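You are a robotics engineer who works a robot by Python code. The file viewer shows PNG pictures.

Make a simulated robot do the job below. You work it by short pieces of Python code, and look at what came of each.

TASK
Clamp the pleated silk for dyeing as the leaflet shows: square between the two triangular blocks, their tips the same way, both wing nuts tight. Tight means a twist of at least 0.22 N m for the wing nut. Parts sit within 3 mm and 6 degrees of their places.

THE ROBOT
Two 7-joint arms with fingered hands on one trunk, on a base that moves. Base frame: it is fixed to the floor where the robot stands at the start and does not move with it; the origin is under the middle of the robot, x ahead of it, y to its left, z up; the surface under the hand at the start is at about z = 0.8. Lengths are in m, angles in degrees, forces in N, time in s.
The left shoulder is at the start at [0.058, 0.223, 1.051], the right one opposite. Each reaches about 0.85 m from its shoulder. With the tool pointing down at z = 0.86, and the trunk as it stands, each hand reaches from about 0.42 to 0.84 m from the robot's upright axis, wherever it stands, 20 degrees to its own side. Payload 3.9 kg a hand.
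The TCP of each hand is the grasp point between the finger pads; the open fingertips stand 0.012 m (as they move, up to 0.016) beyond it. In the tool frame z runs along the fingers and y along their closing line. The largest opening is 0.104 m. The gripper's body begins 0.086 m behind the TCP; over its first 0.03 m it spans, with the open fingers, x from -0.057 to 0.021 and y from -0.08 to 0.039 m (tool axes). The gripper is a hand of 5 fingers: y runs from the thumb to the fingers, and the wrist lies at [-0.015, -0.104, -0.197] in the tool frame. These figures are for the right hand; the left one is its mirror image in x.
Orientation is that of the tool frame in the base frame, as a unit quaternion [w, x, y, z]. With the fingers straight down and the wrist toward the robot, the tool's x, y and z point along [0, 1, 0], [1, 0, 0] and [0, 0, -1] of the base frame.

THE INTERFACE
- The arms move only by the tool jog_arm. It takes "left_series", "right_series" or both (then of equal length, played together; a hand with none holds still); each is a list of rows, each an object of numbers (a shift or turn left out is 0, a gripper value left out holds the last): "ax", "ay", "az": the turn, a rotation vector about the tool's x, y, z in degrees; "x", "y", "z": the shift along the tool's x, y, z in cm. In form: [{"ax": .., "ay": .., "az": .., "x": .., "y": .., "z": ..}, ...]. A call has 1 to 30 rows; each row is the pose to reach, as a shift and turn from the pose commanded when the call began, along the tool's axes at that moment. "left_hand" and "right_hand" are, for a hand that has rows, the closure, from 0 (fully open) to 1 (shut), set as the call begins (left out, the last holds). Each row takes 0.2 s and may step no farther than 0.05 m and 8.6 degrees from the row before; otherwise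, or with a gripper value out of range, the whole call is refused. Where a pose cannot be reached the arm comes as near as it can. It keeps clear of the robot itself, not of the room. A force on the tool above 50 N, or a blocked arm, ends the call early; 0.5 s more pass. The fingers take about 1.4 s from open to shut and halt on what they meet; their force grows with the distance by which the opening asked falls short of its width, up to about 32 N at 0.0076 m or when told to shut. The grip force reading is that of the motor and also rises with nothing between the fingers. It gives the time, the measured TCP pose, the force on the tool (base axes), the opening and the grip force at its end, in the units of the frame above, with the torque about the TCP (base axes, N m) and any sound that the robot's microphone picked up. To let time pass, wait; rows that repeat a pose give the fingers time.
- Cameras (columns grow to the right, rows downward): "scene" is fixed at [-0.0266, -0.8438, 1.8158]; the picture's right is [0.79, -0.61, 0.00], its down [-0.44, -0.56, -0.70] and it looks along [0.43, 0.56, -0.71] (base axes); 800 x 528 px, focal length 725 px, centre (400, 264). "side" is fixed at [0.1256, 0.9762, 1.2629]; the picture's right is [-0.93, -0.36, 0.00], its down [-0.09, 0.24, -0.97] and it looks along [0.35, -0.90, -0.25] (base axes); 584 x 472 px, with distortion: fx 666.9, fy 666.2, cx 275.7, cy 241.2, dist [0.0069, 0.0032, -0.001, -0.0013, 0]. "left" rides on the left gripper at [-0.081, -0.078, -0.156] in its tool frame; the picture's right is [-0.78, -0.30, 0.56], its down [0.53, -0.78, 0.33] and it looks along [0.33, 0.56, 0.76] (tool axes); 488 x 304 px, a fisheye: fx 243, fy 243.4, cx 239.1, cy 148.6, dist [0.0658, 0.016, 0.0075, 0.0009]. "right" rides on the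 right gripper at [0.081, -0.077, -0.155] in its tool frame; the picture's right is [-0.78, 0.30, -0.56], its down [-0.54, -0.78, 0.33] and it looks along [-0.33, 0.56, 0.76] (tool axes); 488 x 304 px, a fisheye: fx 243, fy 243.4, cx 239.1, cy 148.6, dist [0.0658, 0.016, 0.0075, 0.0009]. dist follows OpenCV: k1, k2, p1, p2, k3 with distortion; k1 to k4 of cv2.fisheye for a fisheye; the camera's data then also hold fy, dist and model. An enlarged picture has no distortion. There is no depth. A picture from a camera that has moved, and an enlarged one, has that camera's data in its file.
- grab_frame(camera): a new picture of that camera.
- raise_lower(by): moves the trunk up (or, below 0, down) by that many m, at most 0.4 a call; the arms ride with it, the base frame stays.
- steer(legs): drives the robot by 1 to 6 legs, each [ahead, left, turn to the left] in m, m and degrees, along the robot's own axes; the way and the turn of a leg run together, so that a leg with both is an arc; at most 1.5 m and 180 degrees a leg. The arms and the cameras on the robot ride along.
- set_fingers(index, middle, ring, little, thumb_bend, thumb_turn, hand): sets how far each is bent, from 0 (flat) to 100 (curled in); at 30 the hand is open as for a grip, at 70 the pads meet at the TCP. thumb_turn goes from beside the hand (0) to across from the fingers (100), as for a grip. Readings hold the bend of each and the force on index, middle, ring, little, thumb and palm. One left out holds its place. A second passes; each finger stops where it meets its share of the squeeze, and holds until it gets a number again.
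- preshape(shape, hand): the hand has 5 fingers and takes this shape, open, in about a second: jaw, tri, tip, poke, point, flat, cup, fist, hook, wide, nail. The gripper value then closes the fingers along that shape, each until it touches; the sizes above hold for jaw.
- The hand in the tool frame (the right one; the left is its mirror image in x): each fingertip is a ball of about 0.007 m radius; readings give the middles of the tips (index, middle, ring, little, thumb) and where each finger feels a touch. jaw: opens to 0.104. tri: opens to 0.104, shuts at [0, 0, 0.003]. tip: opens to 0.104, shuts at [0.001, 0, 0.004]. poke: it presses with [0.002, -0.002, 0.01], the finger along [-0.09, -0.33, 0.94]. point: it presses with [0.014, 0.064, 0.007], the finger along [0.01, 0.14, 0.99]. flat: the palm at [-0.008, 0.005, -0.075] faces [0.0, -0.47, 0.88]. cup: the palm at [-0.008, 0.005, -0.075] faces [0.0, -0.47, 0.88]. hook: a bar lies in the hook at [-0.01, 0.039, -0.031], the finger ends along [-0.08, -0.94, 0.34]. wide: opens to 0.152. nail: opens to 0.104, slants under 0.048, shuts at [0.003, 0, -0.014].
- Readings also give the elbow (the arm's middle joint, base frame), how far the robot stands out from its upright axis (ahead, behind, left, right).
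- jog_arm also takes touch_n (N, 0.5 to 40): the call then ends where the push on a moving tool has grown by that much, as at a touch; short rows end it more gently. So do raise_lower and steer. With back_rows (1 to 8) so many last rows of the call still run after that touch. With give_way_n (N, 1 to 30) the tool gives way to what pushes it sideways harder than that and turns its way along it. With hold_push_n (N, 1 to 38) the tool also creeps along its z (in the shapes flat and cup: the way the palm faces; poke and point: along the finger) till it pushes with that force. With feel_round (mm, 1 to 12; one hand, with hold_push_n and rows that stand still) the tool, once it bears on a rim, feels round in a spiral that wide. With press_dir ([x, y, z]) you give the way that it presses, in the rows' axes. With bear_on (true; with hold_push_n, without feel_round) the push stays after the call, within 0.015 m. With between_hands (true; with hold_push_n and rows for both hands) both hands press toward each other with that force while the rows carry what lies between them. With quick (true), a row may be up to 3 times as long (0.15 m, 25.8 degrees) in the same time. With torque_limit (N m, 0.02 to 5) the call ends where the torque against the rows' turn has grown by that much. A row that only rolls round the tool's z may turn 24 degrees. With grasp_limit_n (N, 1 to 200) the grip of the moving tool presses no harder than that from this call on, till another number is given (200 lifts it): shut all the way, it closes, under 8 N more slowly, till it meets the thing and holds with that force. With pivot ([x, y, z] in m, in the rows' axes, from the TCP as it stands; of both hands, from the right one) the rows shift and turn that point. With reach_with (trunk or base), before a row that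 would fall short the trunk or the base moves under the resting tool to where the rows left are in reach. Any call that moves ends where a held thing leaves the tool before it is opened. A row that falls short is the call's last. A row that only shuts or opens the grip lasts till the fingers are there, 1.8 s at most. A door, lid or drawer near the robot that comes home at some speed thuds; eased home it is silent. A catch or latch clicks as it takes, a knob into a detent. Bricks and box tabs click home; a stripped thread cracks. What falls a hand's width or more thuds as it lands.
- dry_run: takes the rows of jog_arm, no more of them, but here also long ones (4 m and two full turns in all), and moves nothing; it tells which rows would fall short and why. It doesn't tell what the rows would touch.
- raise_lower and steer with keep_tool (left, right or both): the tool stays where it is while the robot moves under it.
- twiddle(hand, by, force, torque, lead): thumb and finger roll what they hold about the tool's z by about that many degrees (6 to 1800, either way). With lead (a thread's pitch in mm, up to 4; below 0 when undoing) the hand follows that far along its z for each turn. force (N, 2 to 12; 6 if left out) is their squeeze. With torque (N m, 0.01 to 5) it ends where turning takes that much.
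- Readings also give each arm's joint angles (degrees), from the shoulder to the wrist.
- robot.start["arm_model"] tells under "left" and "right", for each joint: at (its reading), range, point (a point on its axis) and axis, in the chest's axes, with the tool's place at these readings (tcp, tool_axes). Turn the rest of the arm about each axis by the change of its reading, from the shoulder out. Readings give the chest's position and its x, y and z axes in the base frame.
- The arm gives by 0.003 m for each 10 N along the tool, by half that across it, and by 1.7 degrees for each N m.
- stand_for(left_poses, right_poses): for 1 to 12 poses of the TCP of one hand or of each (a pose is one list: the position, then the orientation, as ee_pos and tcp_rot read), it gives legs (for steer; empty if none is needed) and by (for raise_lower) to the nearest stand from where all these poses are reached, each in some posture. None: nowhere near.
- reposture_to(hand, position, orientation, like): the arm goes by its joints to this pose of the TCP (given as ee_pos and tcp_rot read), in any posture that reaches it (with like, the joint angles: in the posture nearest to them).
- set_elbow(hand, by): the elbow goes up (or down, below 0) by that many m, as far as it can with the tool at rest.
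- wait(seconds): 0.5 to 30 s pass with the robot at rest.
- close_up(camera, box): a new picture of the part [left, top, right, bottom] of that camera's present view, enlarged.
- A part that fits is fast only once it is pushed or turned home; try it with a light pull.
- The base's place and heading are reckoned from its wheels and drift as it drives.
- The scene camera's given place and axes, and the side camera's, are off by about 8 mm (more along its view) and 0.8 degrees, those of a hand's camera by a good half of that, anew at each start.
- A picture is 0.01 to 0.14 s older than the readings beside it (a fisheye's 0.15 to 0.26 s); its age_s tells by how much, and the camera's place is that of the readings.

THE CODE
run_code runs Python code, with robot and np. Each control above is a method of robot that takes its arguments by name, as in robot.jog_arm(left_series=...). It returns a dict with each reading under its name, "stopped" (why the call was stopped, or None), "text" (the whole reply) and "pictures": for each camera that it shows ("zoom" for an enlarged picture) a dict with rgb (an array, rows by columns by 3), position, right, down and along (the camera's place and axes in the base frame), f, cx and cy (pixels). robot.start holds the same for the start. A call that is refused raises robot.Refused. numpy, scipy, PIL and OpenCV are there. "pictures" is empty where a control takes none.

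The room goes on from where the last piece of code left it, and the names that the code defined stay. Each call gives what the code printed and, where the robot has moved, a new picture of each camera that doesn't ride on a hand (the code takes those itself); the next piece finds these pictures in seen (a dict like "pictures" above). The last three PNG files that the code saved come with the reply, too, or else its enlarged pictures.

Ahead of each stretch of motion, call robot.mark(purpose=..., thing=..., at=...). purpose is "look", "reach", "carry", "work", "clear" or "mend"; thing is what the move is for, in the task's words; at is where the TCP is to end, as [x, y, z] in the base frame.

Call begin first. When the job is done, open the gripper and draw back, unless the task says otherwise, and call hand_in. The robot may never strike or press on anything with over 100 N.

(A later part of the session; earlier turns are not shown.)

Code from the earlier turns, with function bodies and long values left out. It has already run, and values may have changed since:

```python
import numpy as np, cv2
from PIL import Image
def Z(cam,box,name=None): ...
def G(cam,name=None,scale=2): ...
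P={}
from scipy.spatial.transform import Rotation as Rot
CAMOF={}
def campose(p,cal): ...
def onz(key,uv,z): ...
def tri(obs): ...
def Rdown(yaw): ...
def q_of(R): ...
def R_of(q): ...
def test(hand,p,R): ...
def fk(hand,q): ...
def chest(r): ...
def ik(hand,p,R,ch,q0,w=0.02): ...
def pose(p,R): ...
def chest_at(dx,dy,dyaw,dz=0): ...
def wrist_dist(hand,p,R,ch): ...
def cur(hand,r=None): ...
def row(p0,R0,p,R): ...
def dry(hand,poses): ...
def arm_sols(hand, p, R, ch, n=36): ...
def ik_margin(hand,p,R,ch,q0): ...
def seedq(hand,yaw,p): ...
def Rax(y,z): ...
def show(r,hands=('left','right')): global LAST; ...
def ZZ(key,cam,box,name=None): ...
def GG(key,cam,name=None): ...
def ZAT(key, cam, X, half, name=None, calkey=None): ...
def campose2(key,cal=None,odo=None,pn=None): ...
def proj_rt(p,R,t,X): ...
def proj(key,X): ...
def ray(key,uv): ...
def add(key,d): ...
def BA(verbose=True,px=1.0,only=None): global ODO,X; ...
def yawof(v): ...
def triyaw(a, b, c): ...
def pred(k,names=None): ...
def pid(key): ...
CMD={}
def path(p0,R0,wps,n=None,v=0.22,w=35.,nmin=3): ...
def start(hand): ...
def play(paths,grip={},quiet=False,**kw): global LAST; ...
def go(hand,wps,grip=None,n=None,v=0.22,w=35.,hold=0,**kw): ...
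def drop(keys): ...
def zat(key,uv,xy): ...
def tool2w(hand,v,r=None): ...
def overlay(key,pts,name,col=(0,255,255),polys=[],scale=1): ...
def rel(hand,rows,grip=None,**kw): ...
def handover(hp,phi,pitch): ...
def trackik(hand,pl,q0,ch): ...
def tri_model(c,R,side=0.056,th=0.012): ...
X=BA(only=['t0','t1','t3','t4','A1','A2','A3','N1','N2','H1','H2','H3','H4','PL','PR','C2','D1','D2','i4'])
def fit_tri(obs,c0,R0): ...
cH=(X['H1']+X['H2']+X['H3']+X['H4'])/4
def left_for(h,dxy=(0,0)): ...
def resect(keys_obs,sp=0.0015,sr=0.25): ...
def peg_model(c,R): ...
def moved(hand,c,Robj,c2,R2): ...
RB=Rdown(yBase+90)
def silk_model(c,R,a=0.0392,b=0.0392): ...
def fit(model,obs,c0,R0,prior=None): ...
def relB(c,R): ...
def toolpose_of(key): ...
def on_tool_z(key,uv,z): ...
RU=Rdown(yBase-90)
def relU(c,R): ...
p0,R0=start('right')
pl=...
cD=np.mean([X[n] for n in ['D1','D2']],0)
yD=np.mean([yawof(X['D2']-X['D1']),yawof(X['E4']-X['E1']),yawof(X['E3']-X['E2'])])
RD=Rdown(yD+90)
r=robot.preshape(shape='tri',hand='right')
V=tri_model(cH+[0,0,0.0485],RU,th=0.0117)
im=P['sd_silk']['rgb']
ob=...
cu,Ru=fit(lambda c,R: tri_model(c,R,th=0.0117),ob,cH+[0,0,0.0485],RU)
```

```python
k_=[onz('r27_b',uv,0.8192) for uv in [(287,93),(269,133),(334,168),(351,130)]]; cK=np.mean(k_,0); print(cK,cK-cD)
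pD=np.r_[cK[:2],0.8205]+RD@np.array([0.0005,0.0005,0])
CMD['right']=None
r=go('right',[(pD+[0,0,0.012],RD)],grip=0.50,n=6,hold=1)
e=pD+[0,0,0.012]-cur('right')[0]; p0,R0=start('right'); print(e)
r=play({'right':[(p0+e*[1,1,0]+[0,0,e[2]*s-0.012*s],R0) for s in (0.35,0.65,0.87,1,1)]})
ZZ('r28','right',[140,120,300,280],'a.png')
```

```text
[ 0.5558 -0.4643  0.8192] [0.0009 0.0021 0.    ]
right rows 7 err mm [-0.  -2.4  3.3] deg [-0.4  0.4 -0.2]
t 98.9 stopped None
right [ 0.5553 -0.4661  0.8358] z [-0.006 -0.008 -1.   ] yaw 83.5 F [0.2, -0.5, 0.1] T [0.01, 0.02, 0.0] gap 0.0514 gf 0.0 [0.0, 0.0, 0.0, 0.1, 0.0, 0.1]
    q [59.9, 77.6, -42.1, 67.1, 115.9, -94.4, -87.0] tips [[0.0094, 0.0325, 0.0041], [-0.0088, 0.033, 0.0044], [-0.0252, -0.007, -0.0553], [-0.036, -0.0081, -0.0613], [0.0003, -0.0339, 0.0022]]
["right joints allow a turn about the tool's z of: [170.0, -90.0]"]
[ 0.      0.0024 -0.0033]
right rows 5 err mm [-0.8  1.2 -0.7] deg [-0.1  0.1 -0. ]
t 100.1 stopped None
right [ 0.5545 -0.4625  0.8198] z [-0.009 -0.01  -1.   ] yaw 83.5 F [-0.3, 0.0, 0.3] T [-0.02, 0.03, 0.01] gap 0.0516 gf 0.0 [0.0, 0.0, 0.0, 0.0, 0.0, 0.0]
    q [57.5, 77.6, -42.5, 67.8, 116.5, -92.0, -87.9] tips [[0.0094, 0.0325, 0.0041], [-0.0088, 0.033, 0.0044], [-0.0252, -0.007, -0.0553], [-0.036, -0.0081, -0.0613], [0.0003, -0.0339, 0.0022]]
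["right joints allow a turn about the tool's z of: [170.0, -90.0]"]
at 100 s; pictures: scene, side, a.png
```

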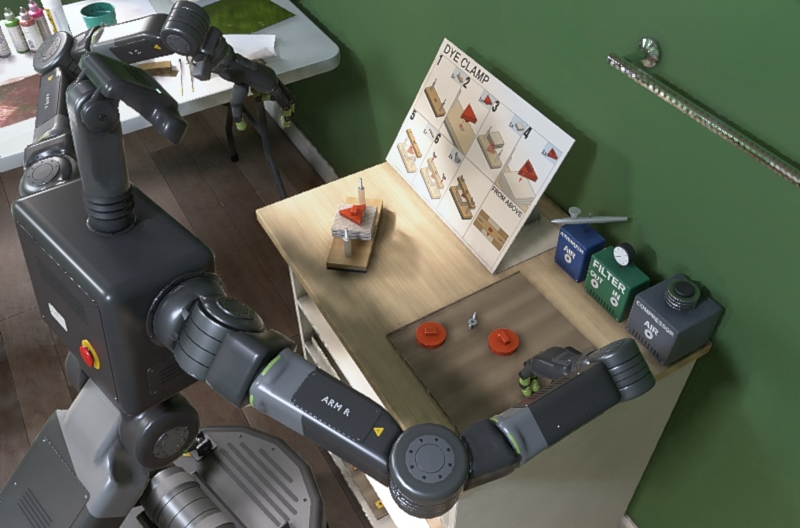

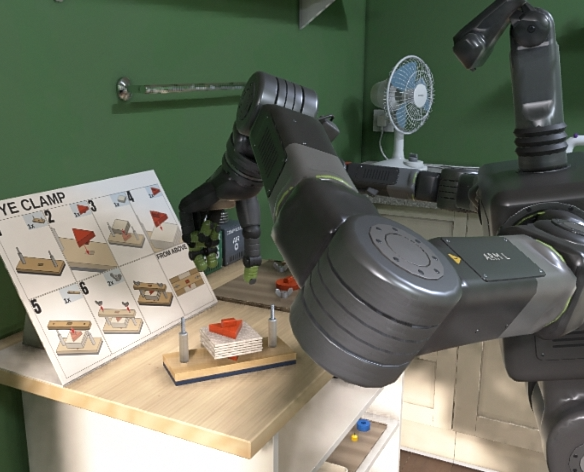

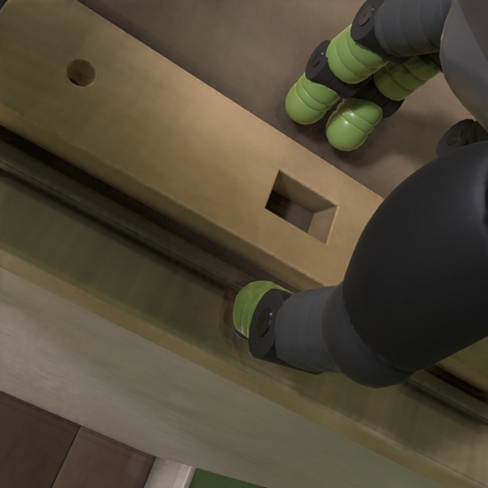

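```python
def bar_model(c,R):  # c centre of top face; x along the bar, z down. 0-3 socket, 4,5 holes, 6-9 top corners, 10-13 bottom corners
    L=[[.0116,.0066,0],[.0116,-.0066,0],[-.0116,-.0066,0],[-.0116,.0066,0],[.075,0,0],[-.075,0,0]]
    L+=[[sx*.1,sy*.018,z] for z in (0,.014) for sx,sy in [(1,1),(1,-1),(-1,-1),(-1,1)]]
    return c+np.array(L)@R.T
cb,Rb_=fit(bar_model,{'r28':{0:(279,169),1:(265,208),2:(326,244),3:(338,206),4:(81,72)}},cK,RD,prior=[.003,.003,.0015,.002,.002,.03])
p,R=cur('right'); print(R.T@(cb-p)*1000)
r=rel('right',[(0,-0.5,1.2)]*7,grip=1.0,grasp_limit_n=14)
ZZ('r29','right',[140,120,300,280],'a.png')
```

```text
res [ 0.4  0.1 -0.5 -0.1 -0.1  0.2  0.  -0.4  0.1  0.1 -0.  -0.2  0.2  0.   0.   0.1]
[-1.5606 -2.3504  0.2692]
right rows 7 err mm [-0.4  0.   0.4] deg [-0.1  0.   0. ]
t 102.0 stopped None
right [ 0.5549 -0.4642  0.8197] z [-0.007 -0.01  -1.   ] yaw 83.5 F [0.3, -1.6, 0.8] T [-0.07, 0.02, -0.02] gap 0.031 gf 14.5 [6.5, 5.6, 0.0, 0.1, 14.7, 0.0]
    q [57.6, 77.5, -42.5, 67.4, 116.3, -92.1, -88.1] tips [[0.0082, 0.0214, 0.0039], [-0.0083, 0.0212, 0.0028], [-0.0245, -0.0073, -0.0611], [-0.0358, -0.0079, -0.0673], [-0.0004, -0.0255, 0.0031]]
["right joints allow a turn about the tool's z of: [170.0, -90.0]"]
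at 102 s; pictures: scene, side, a.png
```

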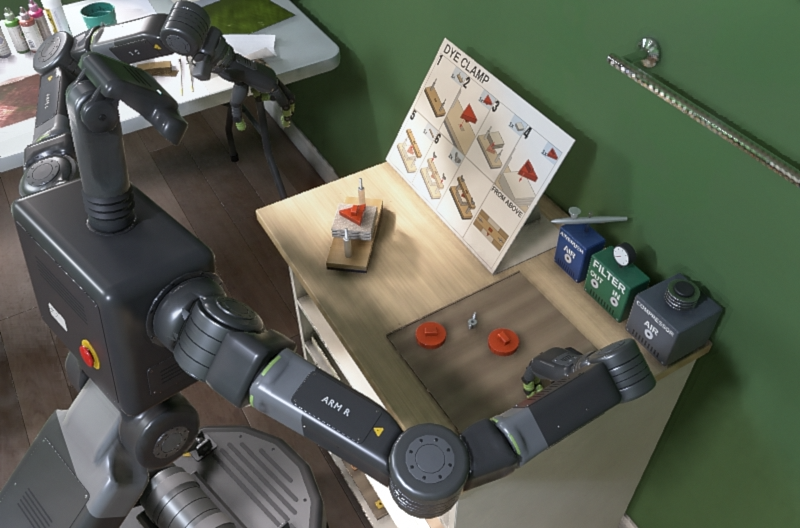

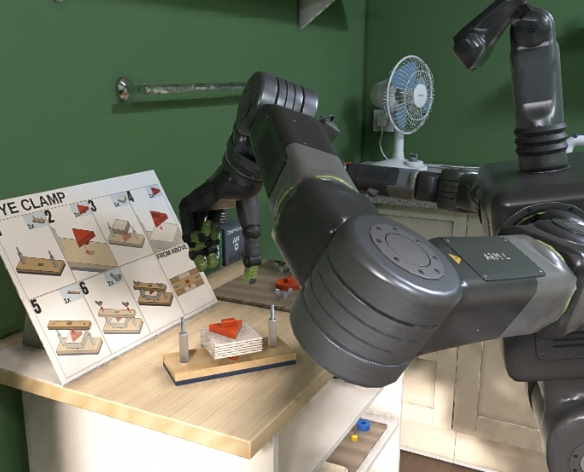

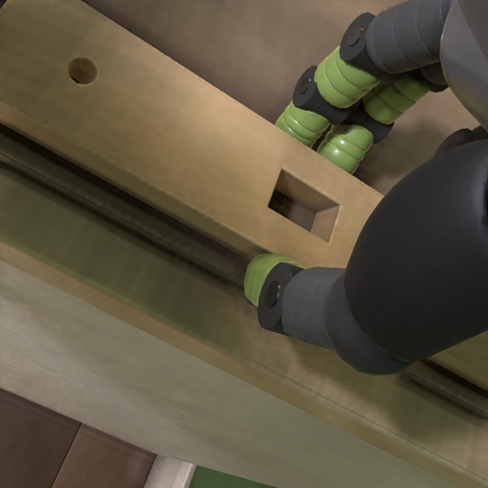

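```python
cb,Rb_=fit(bar_model,{'r29':{0:(282,167),1:(268,206),2:(329,242),3:(341,204),4:(83,70)}},cK,RD,prior=[.003,.003,.0015,.002,.002,.03])
p,R=cur('right'); tb=R.T@(cb-p); Rbt=R.T@Rb_; print(tb*1000,np.degrees(Rot.from_matrix(Rbt).as_rotvec()))
RP=RB@Rbt.T; pP=cH+[0,0,0.0723+0.008+0.014]-RP@tb; print(pP)
robot.mark(purpose='carry',thing='top bar',at=[float(pP[0]),float(pP[1]),0.881])
p0,R0=start('right')
r=go('right',[(p0+[0,0.002,0.04],R0),(np.array([0.553,-0.32,0.92]),Rdown(95)),(np.array([0.552,-0.02,0.945]),Rdown(127)),(pP+[0,0,0.02],RP),(pP,RP)],n=28,hold=2)
ZZ('r30','right',[110,90,300,280],'a.png'); pred('r30',['PR','C3','C4','C1','PL'])
ZAT('sd30','side',cH+[0,0,0.06],72,'b.png')
ZZ('l30','left',[265,40,410,145],'c.png')
```

```text
res [ 0.2  0.  -0.5 -0.   0.   0.3  0.1 -0.5  0.2  0.1  0.  -0.6  0.1  0.   0.  -0.1]
[-1.1924 -1.8599  0.3255] [-0.5883 -0.3114 -0.3265]
[0.5494 0.0665 0.913 ]
right rows 30 err mm [-2.7  0.3  0.1] deg [ 0.  -0.1 -0.1]
t 108.9 stopped None
right [0.5467 0.0668 0.9131] z [ 0.004 -0.011 -1.   ] yaw 133.4 F [-0.1, -0.2, 0.3] T [-0.01, 0.02, -0.02] gap 0.0304 gf 14.3 [7.4, 5.4, 0.0, 0.1, 12.5, 0.0]
    q [88.3, 14.4, -58.8, 73.8, 105.4, -99.5, -63.2] tips [[0.0082, 0.0214, 0.0039], [-0.0094, 0.0203, 0.0038], [-0.0242, -0.0048, -0.0646], [-0.0374, -0.006, -0.0703], [-0.0004, -0.0255, 0.0031]]
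["right joints allow a turn about the tool's z of: [250.0, -100.0]"]
r30 {'PR': [137.0, 161.0], 'C3': [89.0, 113.0], 'C1': [364.0, 439.0], 'PL': [442.0, 338.0]}
at 109 s; pictures: scene, side, a.png, b.png, c.png
```

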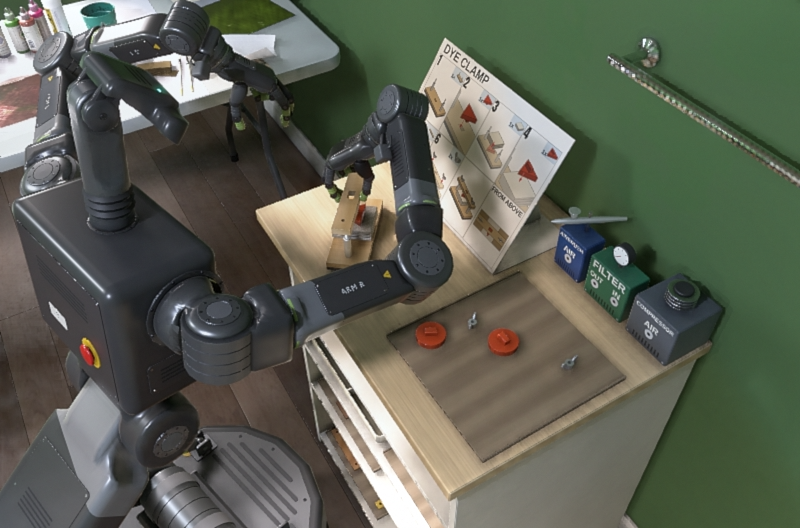

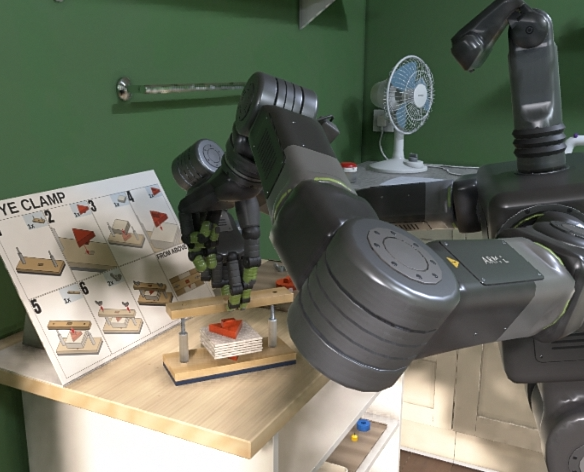

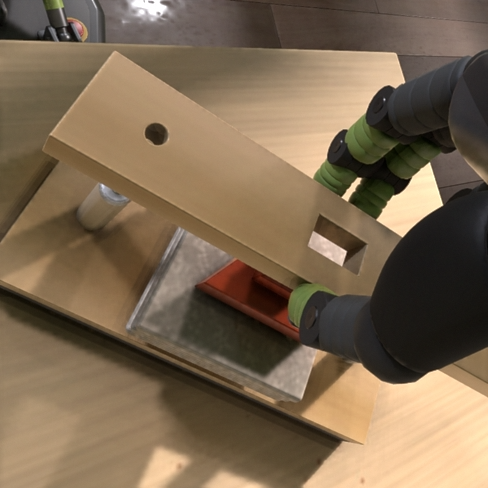

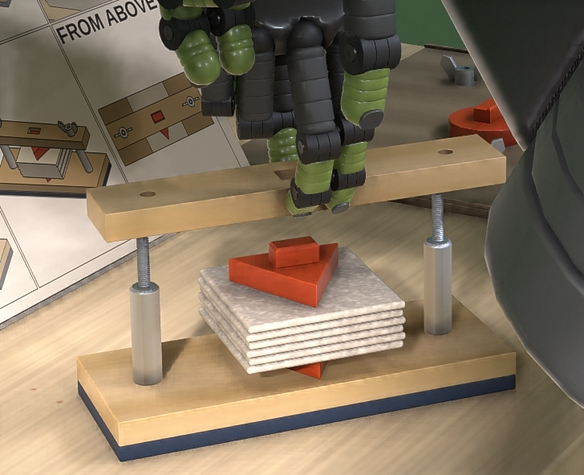

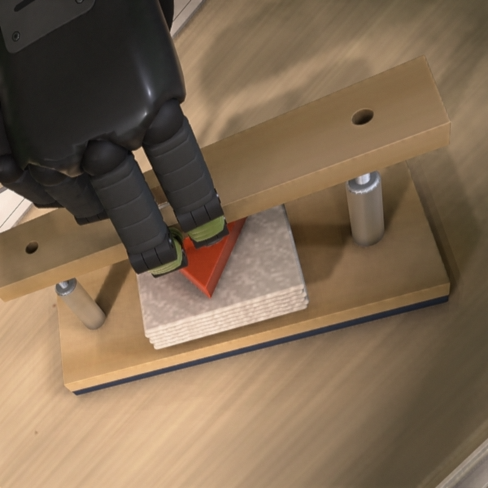

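```python
ZAT('sc30','scene',cH+[0,0,0.075],42,'a.png'); ZAT('sd30L','side',X['PL']+[0,0,0.005],30,'b.png'); ZAT('sd30R','side',X['PR']+[0,0,0.005],30,'c.png')
for k in ['sc30','sd30L','sd30R']: pred(k,['PL','PR'])
```

```text
sc30 {'PL': [448.0, 125.0], 'PR': [356.0, 436.0]}
sd30L {'PL': [298.0, 262.0]}
sd30R {'PR': [295.0, 261.0]}
at 109 s; pictures: a.png, b.png, c.png
```

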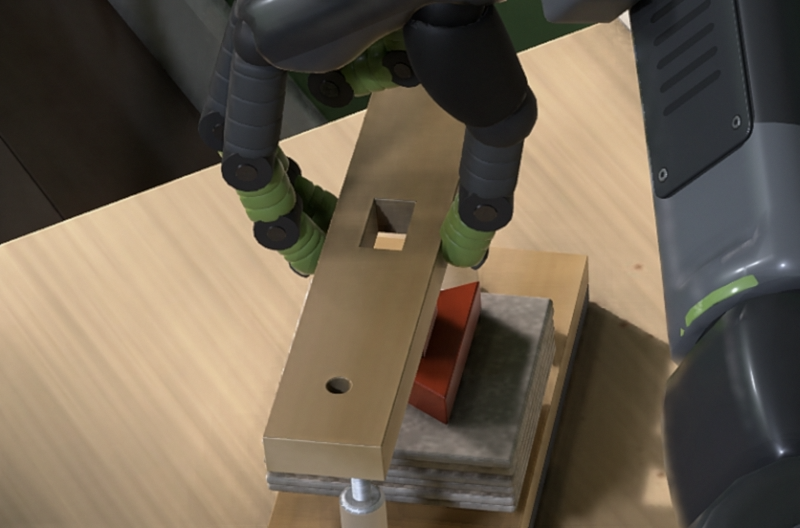

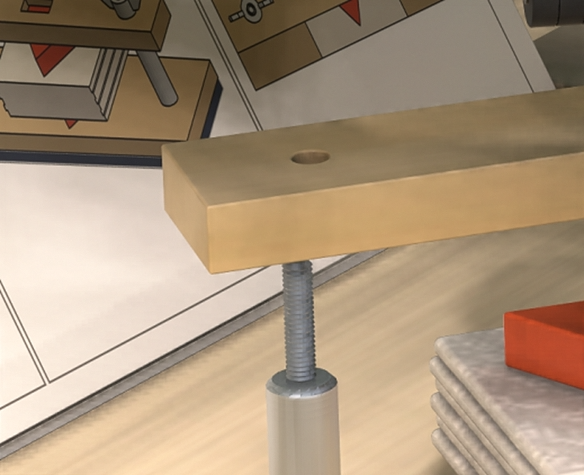

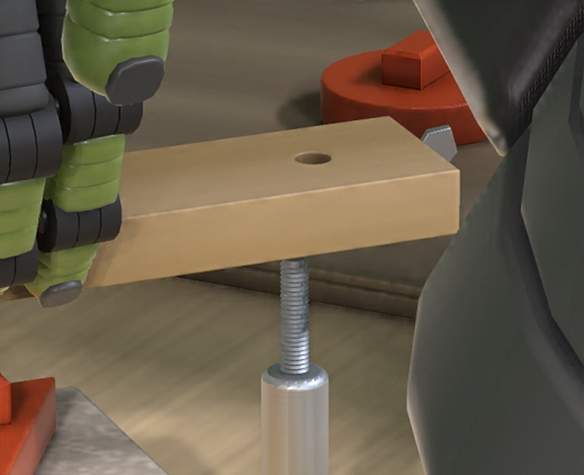

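```python
ob={'sc30':{4:(338,385),0:(358,247),1:(402,251),2:(416,202),3:(374,198),6:(264,437),7:(383,447),10:(268,472),11:(385,481)},'sd30L':{5:(310,157),8:(161,146),9:(208,207),13:(210,273),12:(164,208)},'sd30R':{4:(313,158),7:(389,116),6:(459,169),10:(459,233)}}
cb,Rb_=fit(bar_model,ob,cH+[0,0,0.094],RB); relB(cb,Rb_)
V=bar_model(cb,Rb_); print('holes vs bolts',RB.T@(V[4]-X['PR'])*1000,RB.T@(V[5]-X['PL'])*1000)
resect({'l30':{'C2':(64,383),'C3':(450,280),'C3b':(449,299)}})
print(proj('l30',V[[4,5,7,6]]))
ob['l30']={4:(362,117),5:(31,248),7:(425,55),6:(450,121)}
cb2,Rb2=fit(bar_model,ob,cb,Rb_); relB(cb2,Rb2)
p,R=cur('right'); print(R.T@(cb-p)*1000,np.degrees(Rot.from_matrix(R.T@Rb_).as_rotvec()))
```

```text
res [ 1.4 -0.5  2.3 -0.9  0.4 -1.6  0.8 -0.5  1.2  0.3 -1.6 -1.1 -0.8 -1.  -1.2 -1.2  0.7 -0.1  1.4 -0.6  1.3 -2.4  0.6 -1.2  1.5  1.8  1.2  2.6 -1.3
  0.4 -0.8  0.   0.1  1.  -0.5  1.6]
rel base: x,y (mm) [2.62 3.06] height 94.98 rot [1.01 0.23 0.16]
holes vs bolts [  2.5166   3.1498 -22.9118] [  2.6766   2.9267 -22.4562]
resect [-1.2  1.2 -0.9] [0.18 0.15 0.02] res [ 0.2  0.6  0.7 -0.1 -0.8  0.2]
[[364.6582 112.1425]
 [ 34.5945 243.6358]
 [426.5046  49.3522]
 [453.4903 116.9467]]
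res [ 0.9 -0.7  1.3 -1.4 -0.6 -2.1 -0.2 -1.2  0.1 -0.4 -2.1 -1.2 -1.3 -1.1 -1.8 -1.5  0.2 -0.3  0.7 -0.3  0.4 -2.   0.  -1.2  0.8  1.8  0.3  3.1 -2.1
  1.7 -1.8  1.7 -0.6  2.3 -1.2  3.   2.1 -3.8  3.1 -3.5  0.7 -4.4  2.9 -3.1]
rel base: x,y (mm) [2.35 3.44] height 94.96 rot [0.87 0.12 0.06]
[-0.3074 -0.9093 -0.2396] [ 0.3719 -0.0275 -0.2866]
at 109 s; pictures: none, as the robot has not moved
```

```python
def tB(x,y,h): return cH+RB@np.array([x,y,-h])/1000
pl=[moved('right',cb,Rb_,tB(*v),RB) for v in ((1.5,1.6,94),(0.4,-0.1,91.5),(0.1,-0.5,89.5),(0.1,-0.5,88.7),(0.1,-0.5,88.7),(0.1,-0.5,88.7))]
r=play({'right':pl})
ZAT('sc31','scene',cH+[0,0,0.075],42); ZAT('sd31L','side',X['PL']+[0,0,0.005],30); ZAT('sd31R','side',X['PR']+[0,0,0.005],30)
V=bar_model(tB(0.1,-0.5,88.7),RB)
overlay('sc31',V[4:6],'a.png',polys=[V[:4],V[6:10]]); overlay('sd31L',V[4:6],'b.png',polys=[V[6:10],V[10:]]); overlay('sd31R',V[4:6],'c.png',polys=[V[6:10],V[10:]])
for k in ['sc31','sd31L','sd31R']: print(k,proj(k,V).round(0).tolist())
```

```text
right rows 6 err mm [-3.2  0.  -0.2] deg [ 0.  -0.1  0.3]
t 110.1 stopped None
right [0.5505 0.0657 0.9065] z [-0.004  0.005 -1.   ] yaw 134.0 F [0.5, 0.0, -0.9] T [0.04, 0.02, 0.02] gap 0.0304 gf 14.1 [7.2, 5.4, 0.0, 0.0, 12.5, 0.0]
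    q [87.4, 14.4, -58.5, 72.5, 105.5, -99.5, -65.3] tips [[0.0082, 0.0214, 0.0039], [-0.0094, 0.0203, 0.0038], [-0.0242, -0.0048, -0.0646], [-0.0374, -0.006, -0.0703], [-0.0004, -0.0255, 0.0031]]
["right joints allow a turn about the tool's z of: [250.0, -90.0]"]
sc31 [[375.0, 257.0], [417.0, 261.0], [431.0, 213.0], [389.0, 209.0], [355.0, 396.0], [447.0, 85.0], [279.0, 447.0], [398.0, 459.0], [516.0, 42.0], [407.0, 33.0], [282.0, 482.0], [401.0, 493.0], [517.0, 76.0], [409.0, 67.0]]
sd31L [[725.0, 133.0], [703.0, 113.0], [594.0, 128.0], [615.0, 149.0], [1005.0, 82.0], [295.0, 182.0], [1151.0, 93.0], [1081.0, 41.0], [147.0, 170.0], [193.0, 230.0], [1151.0, 158.0], [1081.0, 104.0], [150.0, 237.0], [196.0, 299.0]]
sd31R [[14.0, 236.0], [-8.0, 216.0], [-117.0, 231.0], [-96.0, 251.0], [293.0, 185.0], [-416.0, 284.0], [440.0, 196.0], [370.0, 144.0], [-565.0, 272.0], [-519.0, 332.0], [440.0, 260.0], [369.0, 207.0], [-562.0, 340.0], [-516.0, 401.0]]
at 110 s; pictures: scene, side, a.png, b.png, c.png
```

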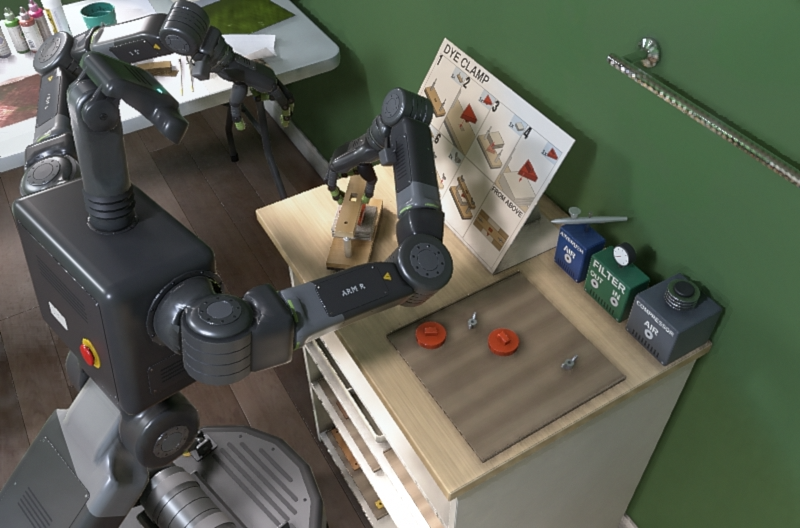

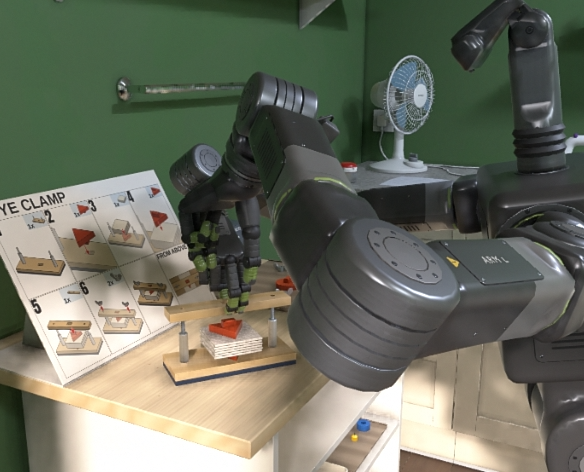

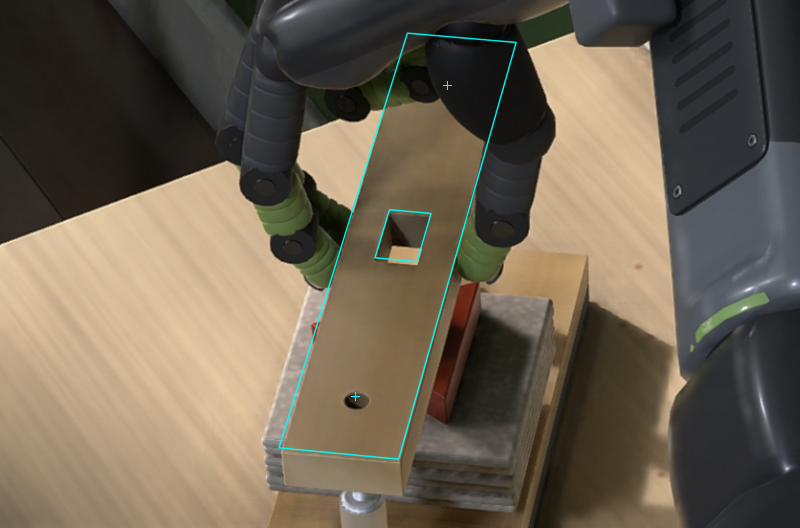

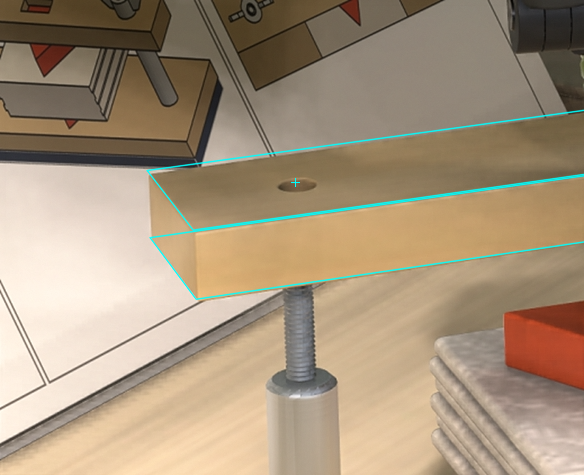

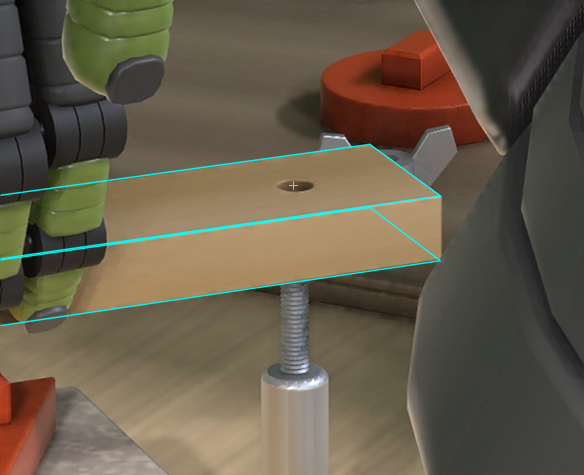

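```python
p0,R0=start('right'); d0=RB@np.array([-0.0003,0,0])
r=play({'right':[(p0+d0+[0,0,-d/1000],R0) for d in (1,2.2,3.5,5,7,9.5,12,14,15.5,17,18.5,20,22,23.7,25,26,26.7,26.7)]},touch_n=3.5)
ZAT('sc32','scene',cH+[0,0,0.06],42); ZAT('sd32','side',cH+[0,0,0.045],65)
V=bar_model(tB(0.1,-0.5,62.2),RB)
overlay('sc32',V[4:6],'a.png',polys=[V[:4],V[6:10]]); overlay('sd32',V[4:6],'b.png',polys=[V[6:10]],scale=2)
ZZ('r32','right',[110,90,300,280],'c.png')
```

```text
right rows 18 err mm [-2.7  0.9 -0.7] deg [ 0.2 -0.2  0.3]
t 113.9 stopped None
right [0.5512 0.0668 0.8793] z [-0.003  0.007 -1.   ] yaw 134.1 F [-0.5, 0.1, 1.2] T [-0.01, -0.04, -0.02] gap 0.03 gf 14.3 [6.8, 5.7, 0.1, 0.1, 12.6, 0.1]
    q [84.9, 14.7, -59.3, 72.8, 103.7, -97.9, -67.0] tips [[0.0082, 0.0214, 0.0039], [-0.0079, 0.0214, 0.0039], [-0.0242, -0.0048, -0.0646], [-0.0374, -0.006, -0.0703], [-0.0004, -0.0255, 0.0031]]
["right joints allow a turn about the tool's z of: [250.0, -100.0]"]
at 114 s; pictures: scene, side, a.png, b.png, c.png
```

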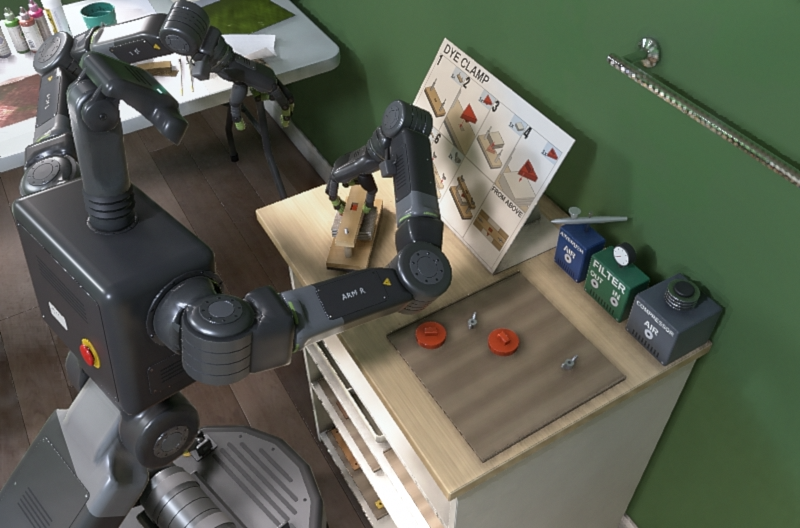

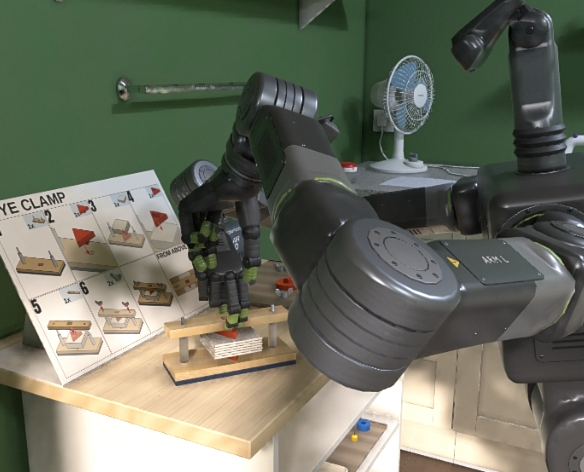

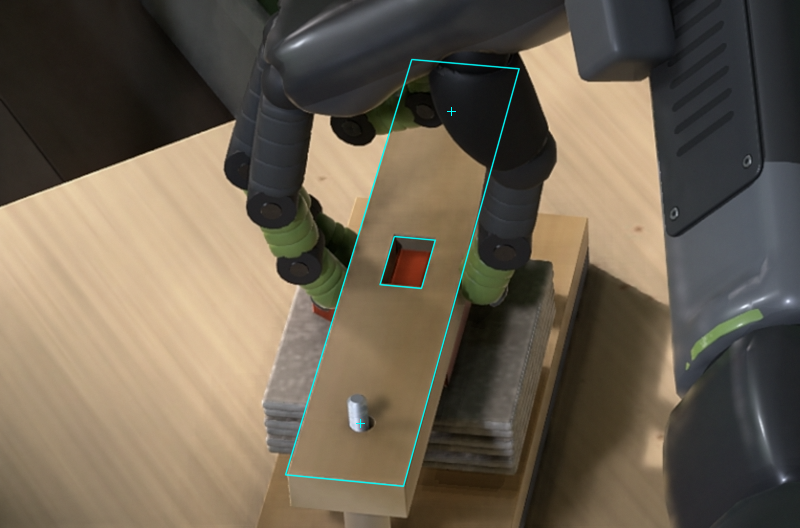

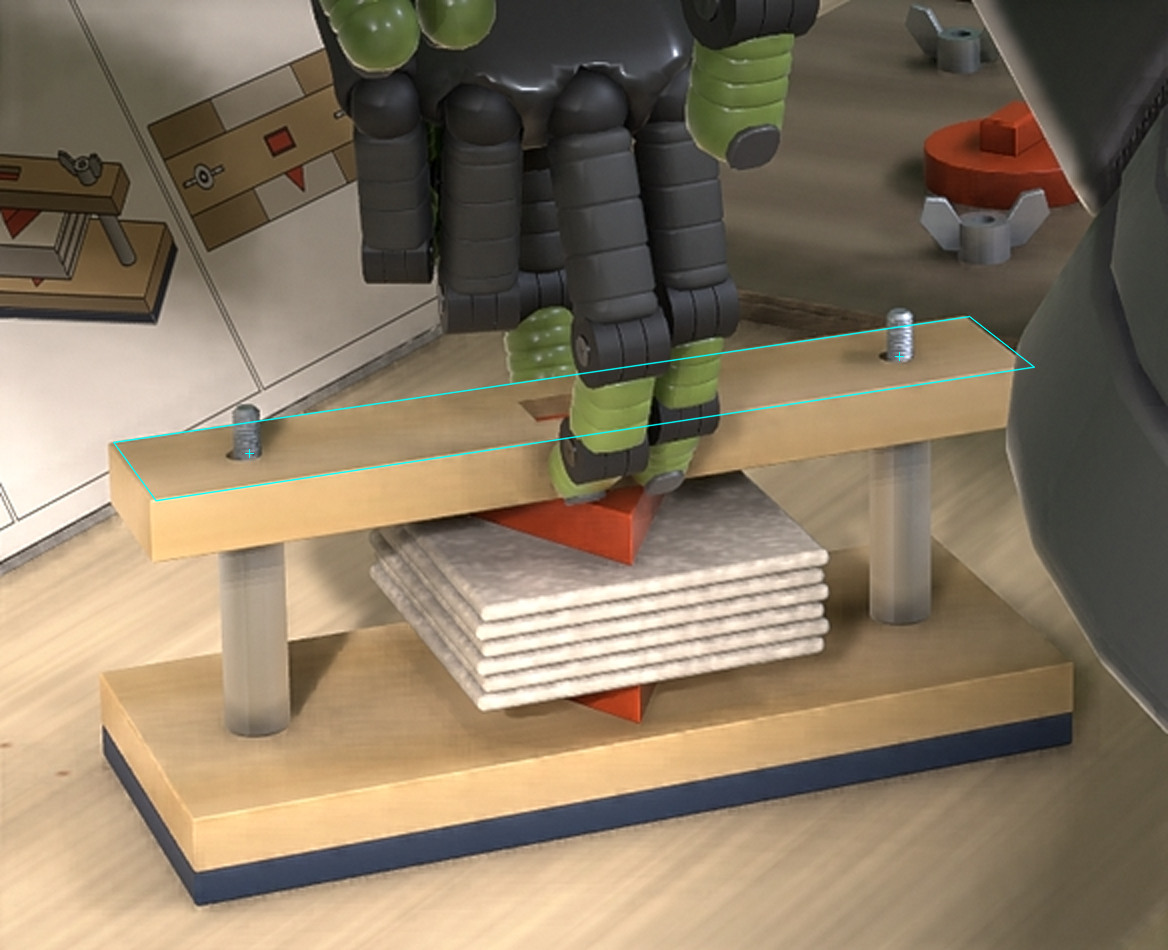

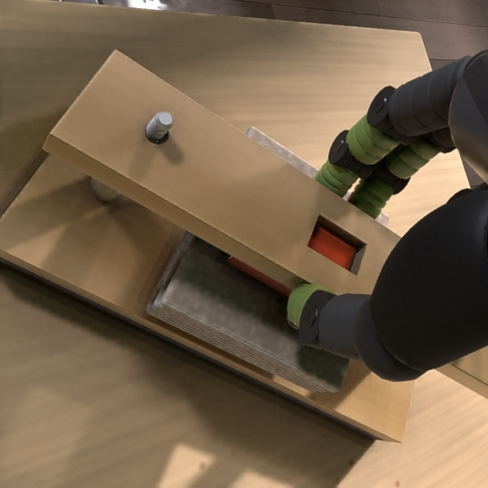

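```python
N1=X['N1']; N2=X['N2']
d=np.linalg.norm(N1-campose2('sd_nut' if 'sd_nut' in CAMOF else 'sd_mat')[1]); CAMOF['sd_nut']='side'
Rr,t=campose2('sd_nut'); s=((N1-t)@Rr[:,2])/P['sd_nut']['f']*1000; print('mm/px',s,'hub',74*s,'height',(424-367)*s/0.94,'wing top',(424-327)*s/0.94)
zt=N1[2]+0.008
w=[onz('r2_nut',uv,zt) for uv in [(321,167),(231,276)]]; print('N1 wings',yawof(w[0]-w[1]),np.linalg.norm(w[0]-w[1]),np.mean(w,0),N1)
w=[onz('r2_nut',uv,N1[2]+0.002) for uv in [(327,157),(225,286)]]; print(np.linalg.norm(w[0]-w[1]))
w=[onz('r2_nut2',uv,zt) for uv in [(322,252),(200,364)]]; print('N2 wings',yawof(w[0]-w[1]),np.linalg.norm(w[0]-w[1]),np.mean(w,0),N2)
Rr,t=campose2('r2_nut'); s=((N1-t)@Rr[:,2])/P['r2_nut']['f']*1000; print('bore',30*s,'hub',68*s)
ZAT('sc33','scene',(N1+N2)/2,70); overlay('sc33',[N1,N2],'a.png')
ZAT('sd33','side',N1,18,'b.png')
```

```text
mm/px 0.19275921138207297 hub 14.2641816422734 height 11.688590477423574 wing top 19.891110110703274
N1 wings 32.17028272608635 0.03150790532584552 [ 0.5764 -0.2631  0.8242] [ 0.5779 -0.2618  0.8162]
0.03764575319279596
N2 wings -2.468952428129352 0.02867748066946022 [ 0.6475 -0.432   0.8242] [ 0.6481 -0.4323  0.8166]
bore 7.664549471079679 hub 17.37297880111394
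at 114 s; pictures: a.png, b.png
```

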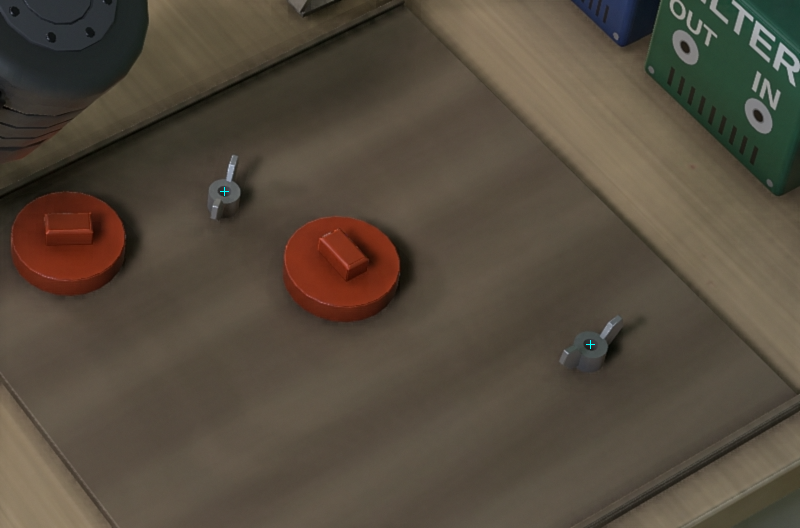

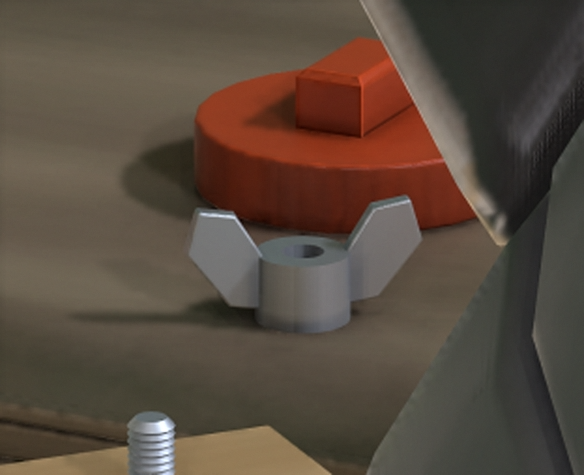

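```python
robot.mark(purpose='clear',thing='top bar',at=[0.551,0.067,0.93])
CMD['right']=None
p0,R0=start('right')
pl=[(p0,R0),(p0+[0,0,0.0003],R0),(p0+[0,0,0.001],R0),(p0+[0,0,0.003],R0)]+path(p0+[0,0,0.003],R0,[(p0+[0,0,0.05],R0)],n=5)
r=play({'right':pl},{'right':0.5})
RN=Rdown(122); pN=np.r_[N1[:2],0.865]-RN@np.array([-0.001,0.0003,0])
robot.mark(purpose='reach',thing='wing nut',at=[float(pN[0]),float(pN[1]),0.818])
r=go('right',[(np.array([0.562,-0.06,0.935]),Rdown(130)),(pN+[0,0.02,0.025],RN),(pN,RN)],n=14)
r=robot.preshape(shape='tip',hand='right'); show(r,['right'])
ZAT('r34','right',N1,45,'a.png'); pred('r34',['N1'])
ZAT('sc34','scene',cH+[0,0,0.05],48,'b.png'); ZAT('sd34','side',cH+[0,0,0.045],65,'c.png')
```

```text
right rows 9 err mm [-0.4 -1.7  0.3] deg [-0.1  0.1  0. ]
t 117.1 stopped None
right [0.5508 0.0651 0.9296] z [-0.004  0.005 -1.   ] yaw 134.0 F [-0.8, 0.5, 1.0] T [0.01, 0.0, 0.01] gap 0.0518 gf 0.0 [0.1, 0.0, 0.0, 0.1, 0.1, 0.0]
    q [89.3, 13.5, -56.8, 71.7, 106.0, -101.6, -63.8] tips [[0.0087, 0.0323, 0.0042], [-0.008, 0.0333, 0.0042], [-0.0249, -0.0069, -0.0547], [-0.0359, -0.0076, -0.0619], [0.0002, -0.0339, 0.0031]]
["right joints allow a turn about the tool's z of: [250.0, -90.0]"]
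right rows 14 err mm [-2.6 -1.1  1.2] deg [-0.1  0.2 -0.4]
t 120.7 stopped None
right [ 0.5746 -0.2637  0.8662] z [-0.004 -0.001 -1.   ] yaw 121.6 F [-0.1, 0.3, 0.3] T [0.02, 0.02, -0.01] gap 0.0518 gf 0.1 [0.1, 0.0, 0.0, 0.0, 0.1, 0.0]
    q [80.9, 57.2, -58.4, 78.4, 114.8, -104.7, -87.6] tips [[0.0087, 0.0323, 0.0042], [-0.008, 0.0333, 0.0042], [-0.0249, -0.0069, -0.0547], [-0.0359, -0.0076, -0.0619], [0.0002, -0.0339, 0.0031]]
["right joints allow a turn about the tool's z of: [240.0, -90.0]"]
t 121.6 stopped None
right [ 0.5768 -0.2629  0.8648] z [-0.002 -0.001 -1.   ] yaw 121.6 F [0.4, 0.2, -0.4] T [-0.01, -0.02, -0.01] gap 0.092 gf 0.0 [0.0, 0.0, 0.0, 0.0, 0.1, 0.1]
    q [80.9, 57.1, -58.4, 78.3, 114.8, -104.7, -87.5] tips [[0.0, 0.0583, 0.0023], [-0.009, -0.0044, -0.0453], [-0.0249, -0.0069, -0.0547], [-0.0359, -0.0076, -0.0619], [0.0001, -0.0593, 0.0015]]
r34 {'N1': [239.0, 236.0]}
at 125 s; pictures: scene, side, a.png, b.png, c.png
```

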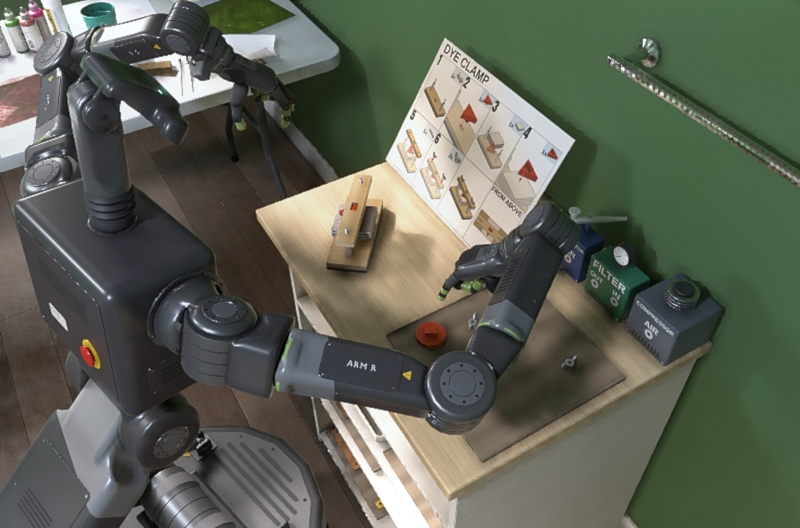

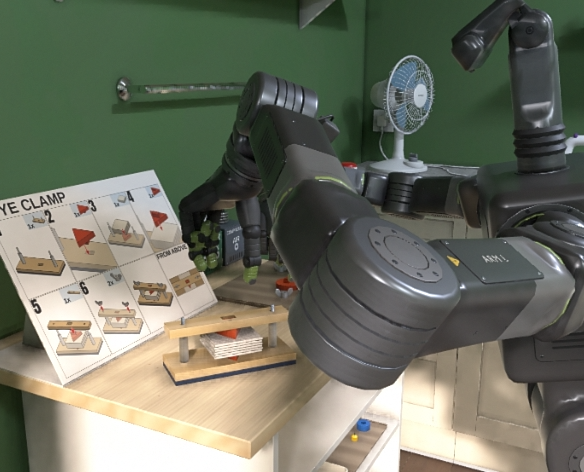

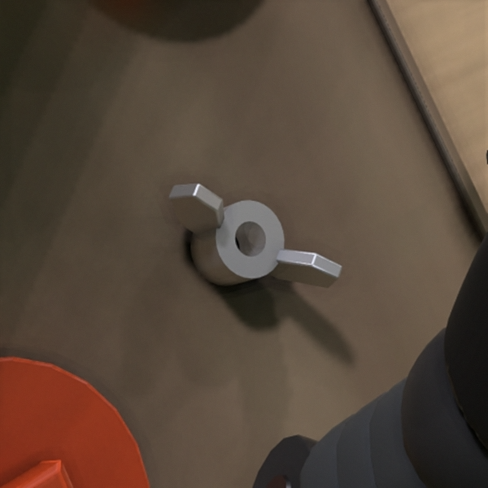

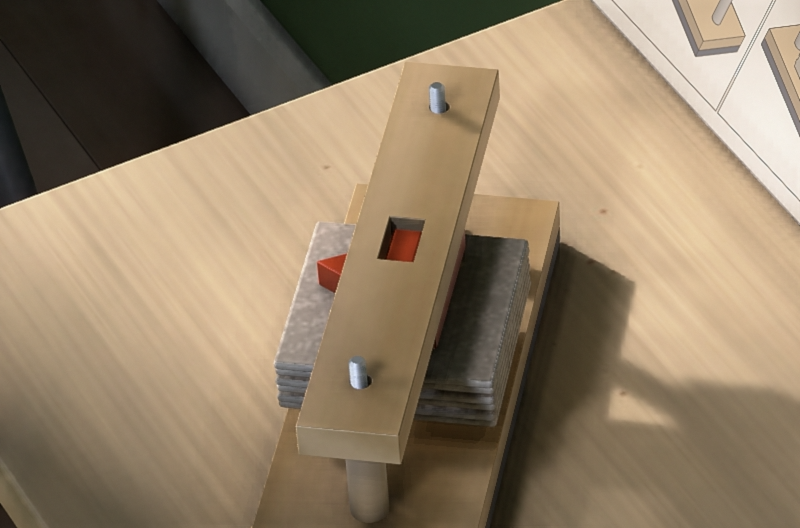

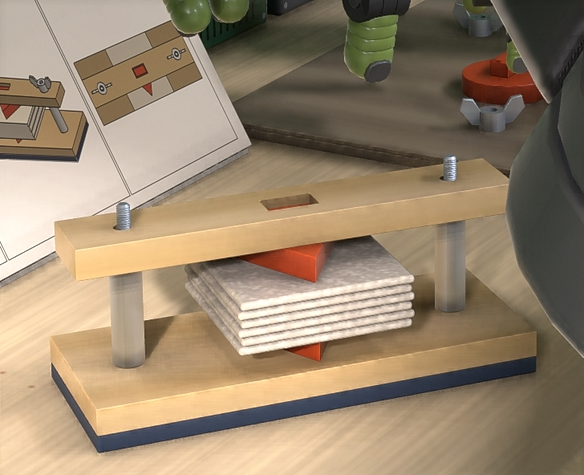

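```python
n_=onz('r34',(251,239),N1[2]); print(n_,n_-N1)
pN=np.r_[n_[:2],0.826]-RN@np.array([-0.0005,0.0,0])
CMD['right']=None
r=go('right',[(pN+[0,0,0.010],RN),(pN,RN)],grip=0.75,n=8,hold=2)
ZZ('r35','right',[205,160,285,240],'a.png'); ZAT('sd35','side',N1,22,'b.png')
```

```text
[ 0.5797 -0.2599  0.8162] [0.0018 0.0019 0.    ]
right rows 10 err mm [ 0.9 -0.7  0.9] deg [-0.5 -0.   0.2]
t 129.2 stopped None
right [ 0.5802 -0.2609  0.8269] z [ 0.    -0.008 -1.   ] yaw 122.2 F [-0.4, -0.5, -0.1] T [-0.02, 0.01, 0.02] gap 0.0279 gf 0.1 [0.0, 0.1, 0.0, 0.1, 0.0, 0.0]
    q [77.0, 56.1, -59.0, 77.2, 112.2, -101.6, -91.1] tips [[0.0006, 0.0202, 0.0033], [-0.0089, -0.004, -0.0477], [-0.0249, -0.0069, -0.0547], [-0.0363, -0.0086, -0.0614], [0.0003, -0.021, 0.0035]]
["right joints allow a turn about the tool's z of: [240.0, -90.0]"]
at 129 s; pictures: scene, side, a.png, b.png
```

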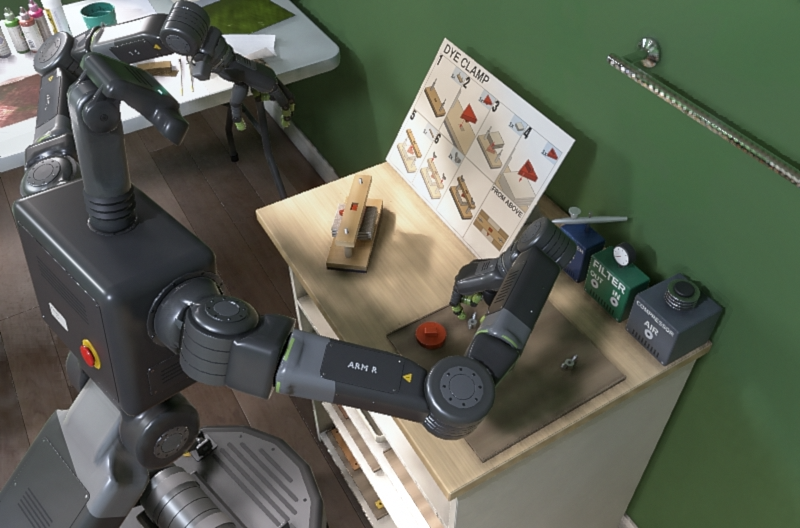

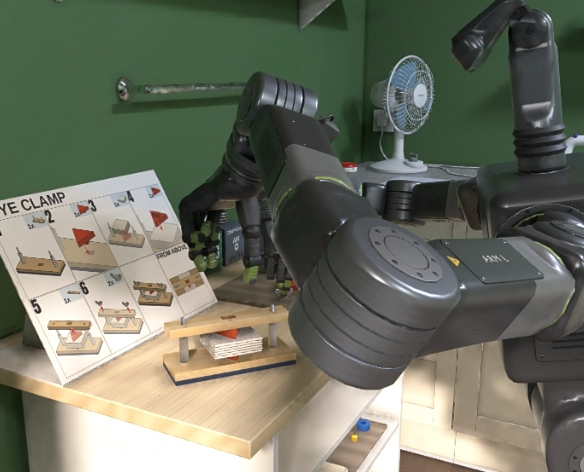

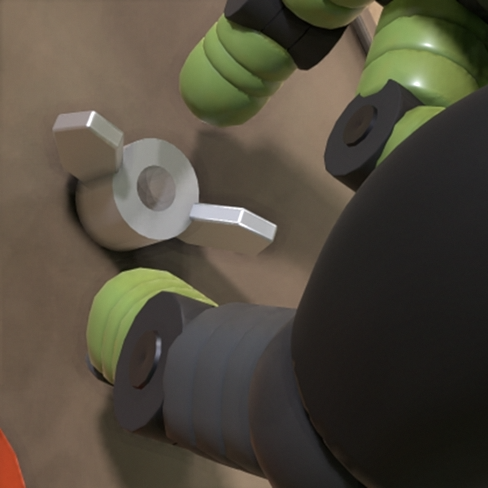

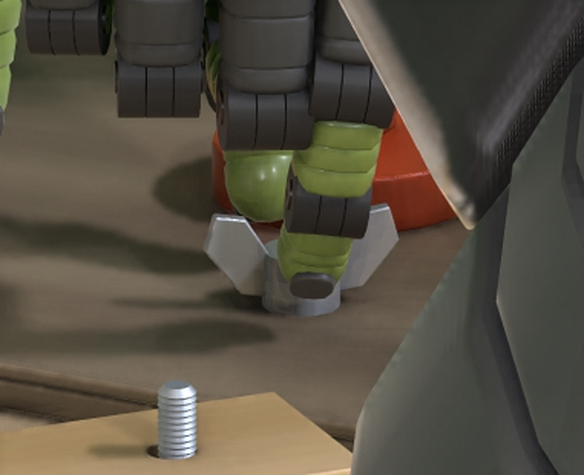

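```python
print('hub',on_tool_z('r35',(156,188),0.0107),'index',on_tool_z('r35',(224,84),0.004))
p,R=cur('right')
for nm,o in [('hub',{'r35':(156,188),'sd35':(301,250)}),('index',{'r35':(224,84),'sd35':(313,254)}),('thumb',{'r35':(142,325),'sd35':(263,184)})]:
    t_=tri(o); print(nm,R.T@(t_-p)*1000,[proj(k,t_)[0].round(0) for k in o])
print(proj('sd35',N1),proj('sd35',X['PR']))
```

```text
hub [ 0.6836  1.8496 10.7   ] index [-0.8281 19.2223  4.    ]
hub [ 1.2744  2.0739 10.3772] [array([152., 185.]), array([298., 249.])]
index [-0.5294 20.1125  4.8297] [array([219.,  80.]), array([308., 252.])]
thumb [ -1.2493 -19.5464   4.0876] [array([141., 324.]), array([262., 184.])]
[[301.7664 247.495 ]] [[177.1274 388.2865]]
at 129 s; pictures: none, as the robot has not moved
```

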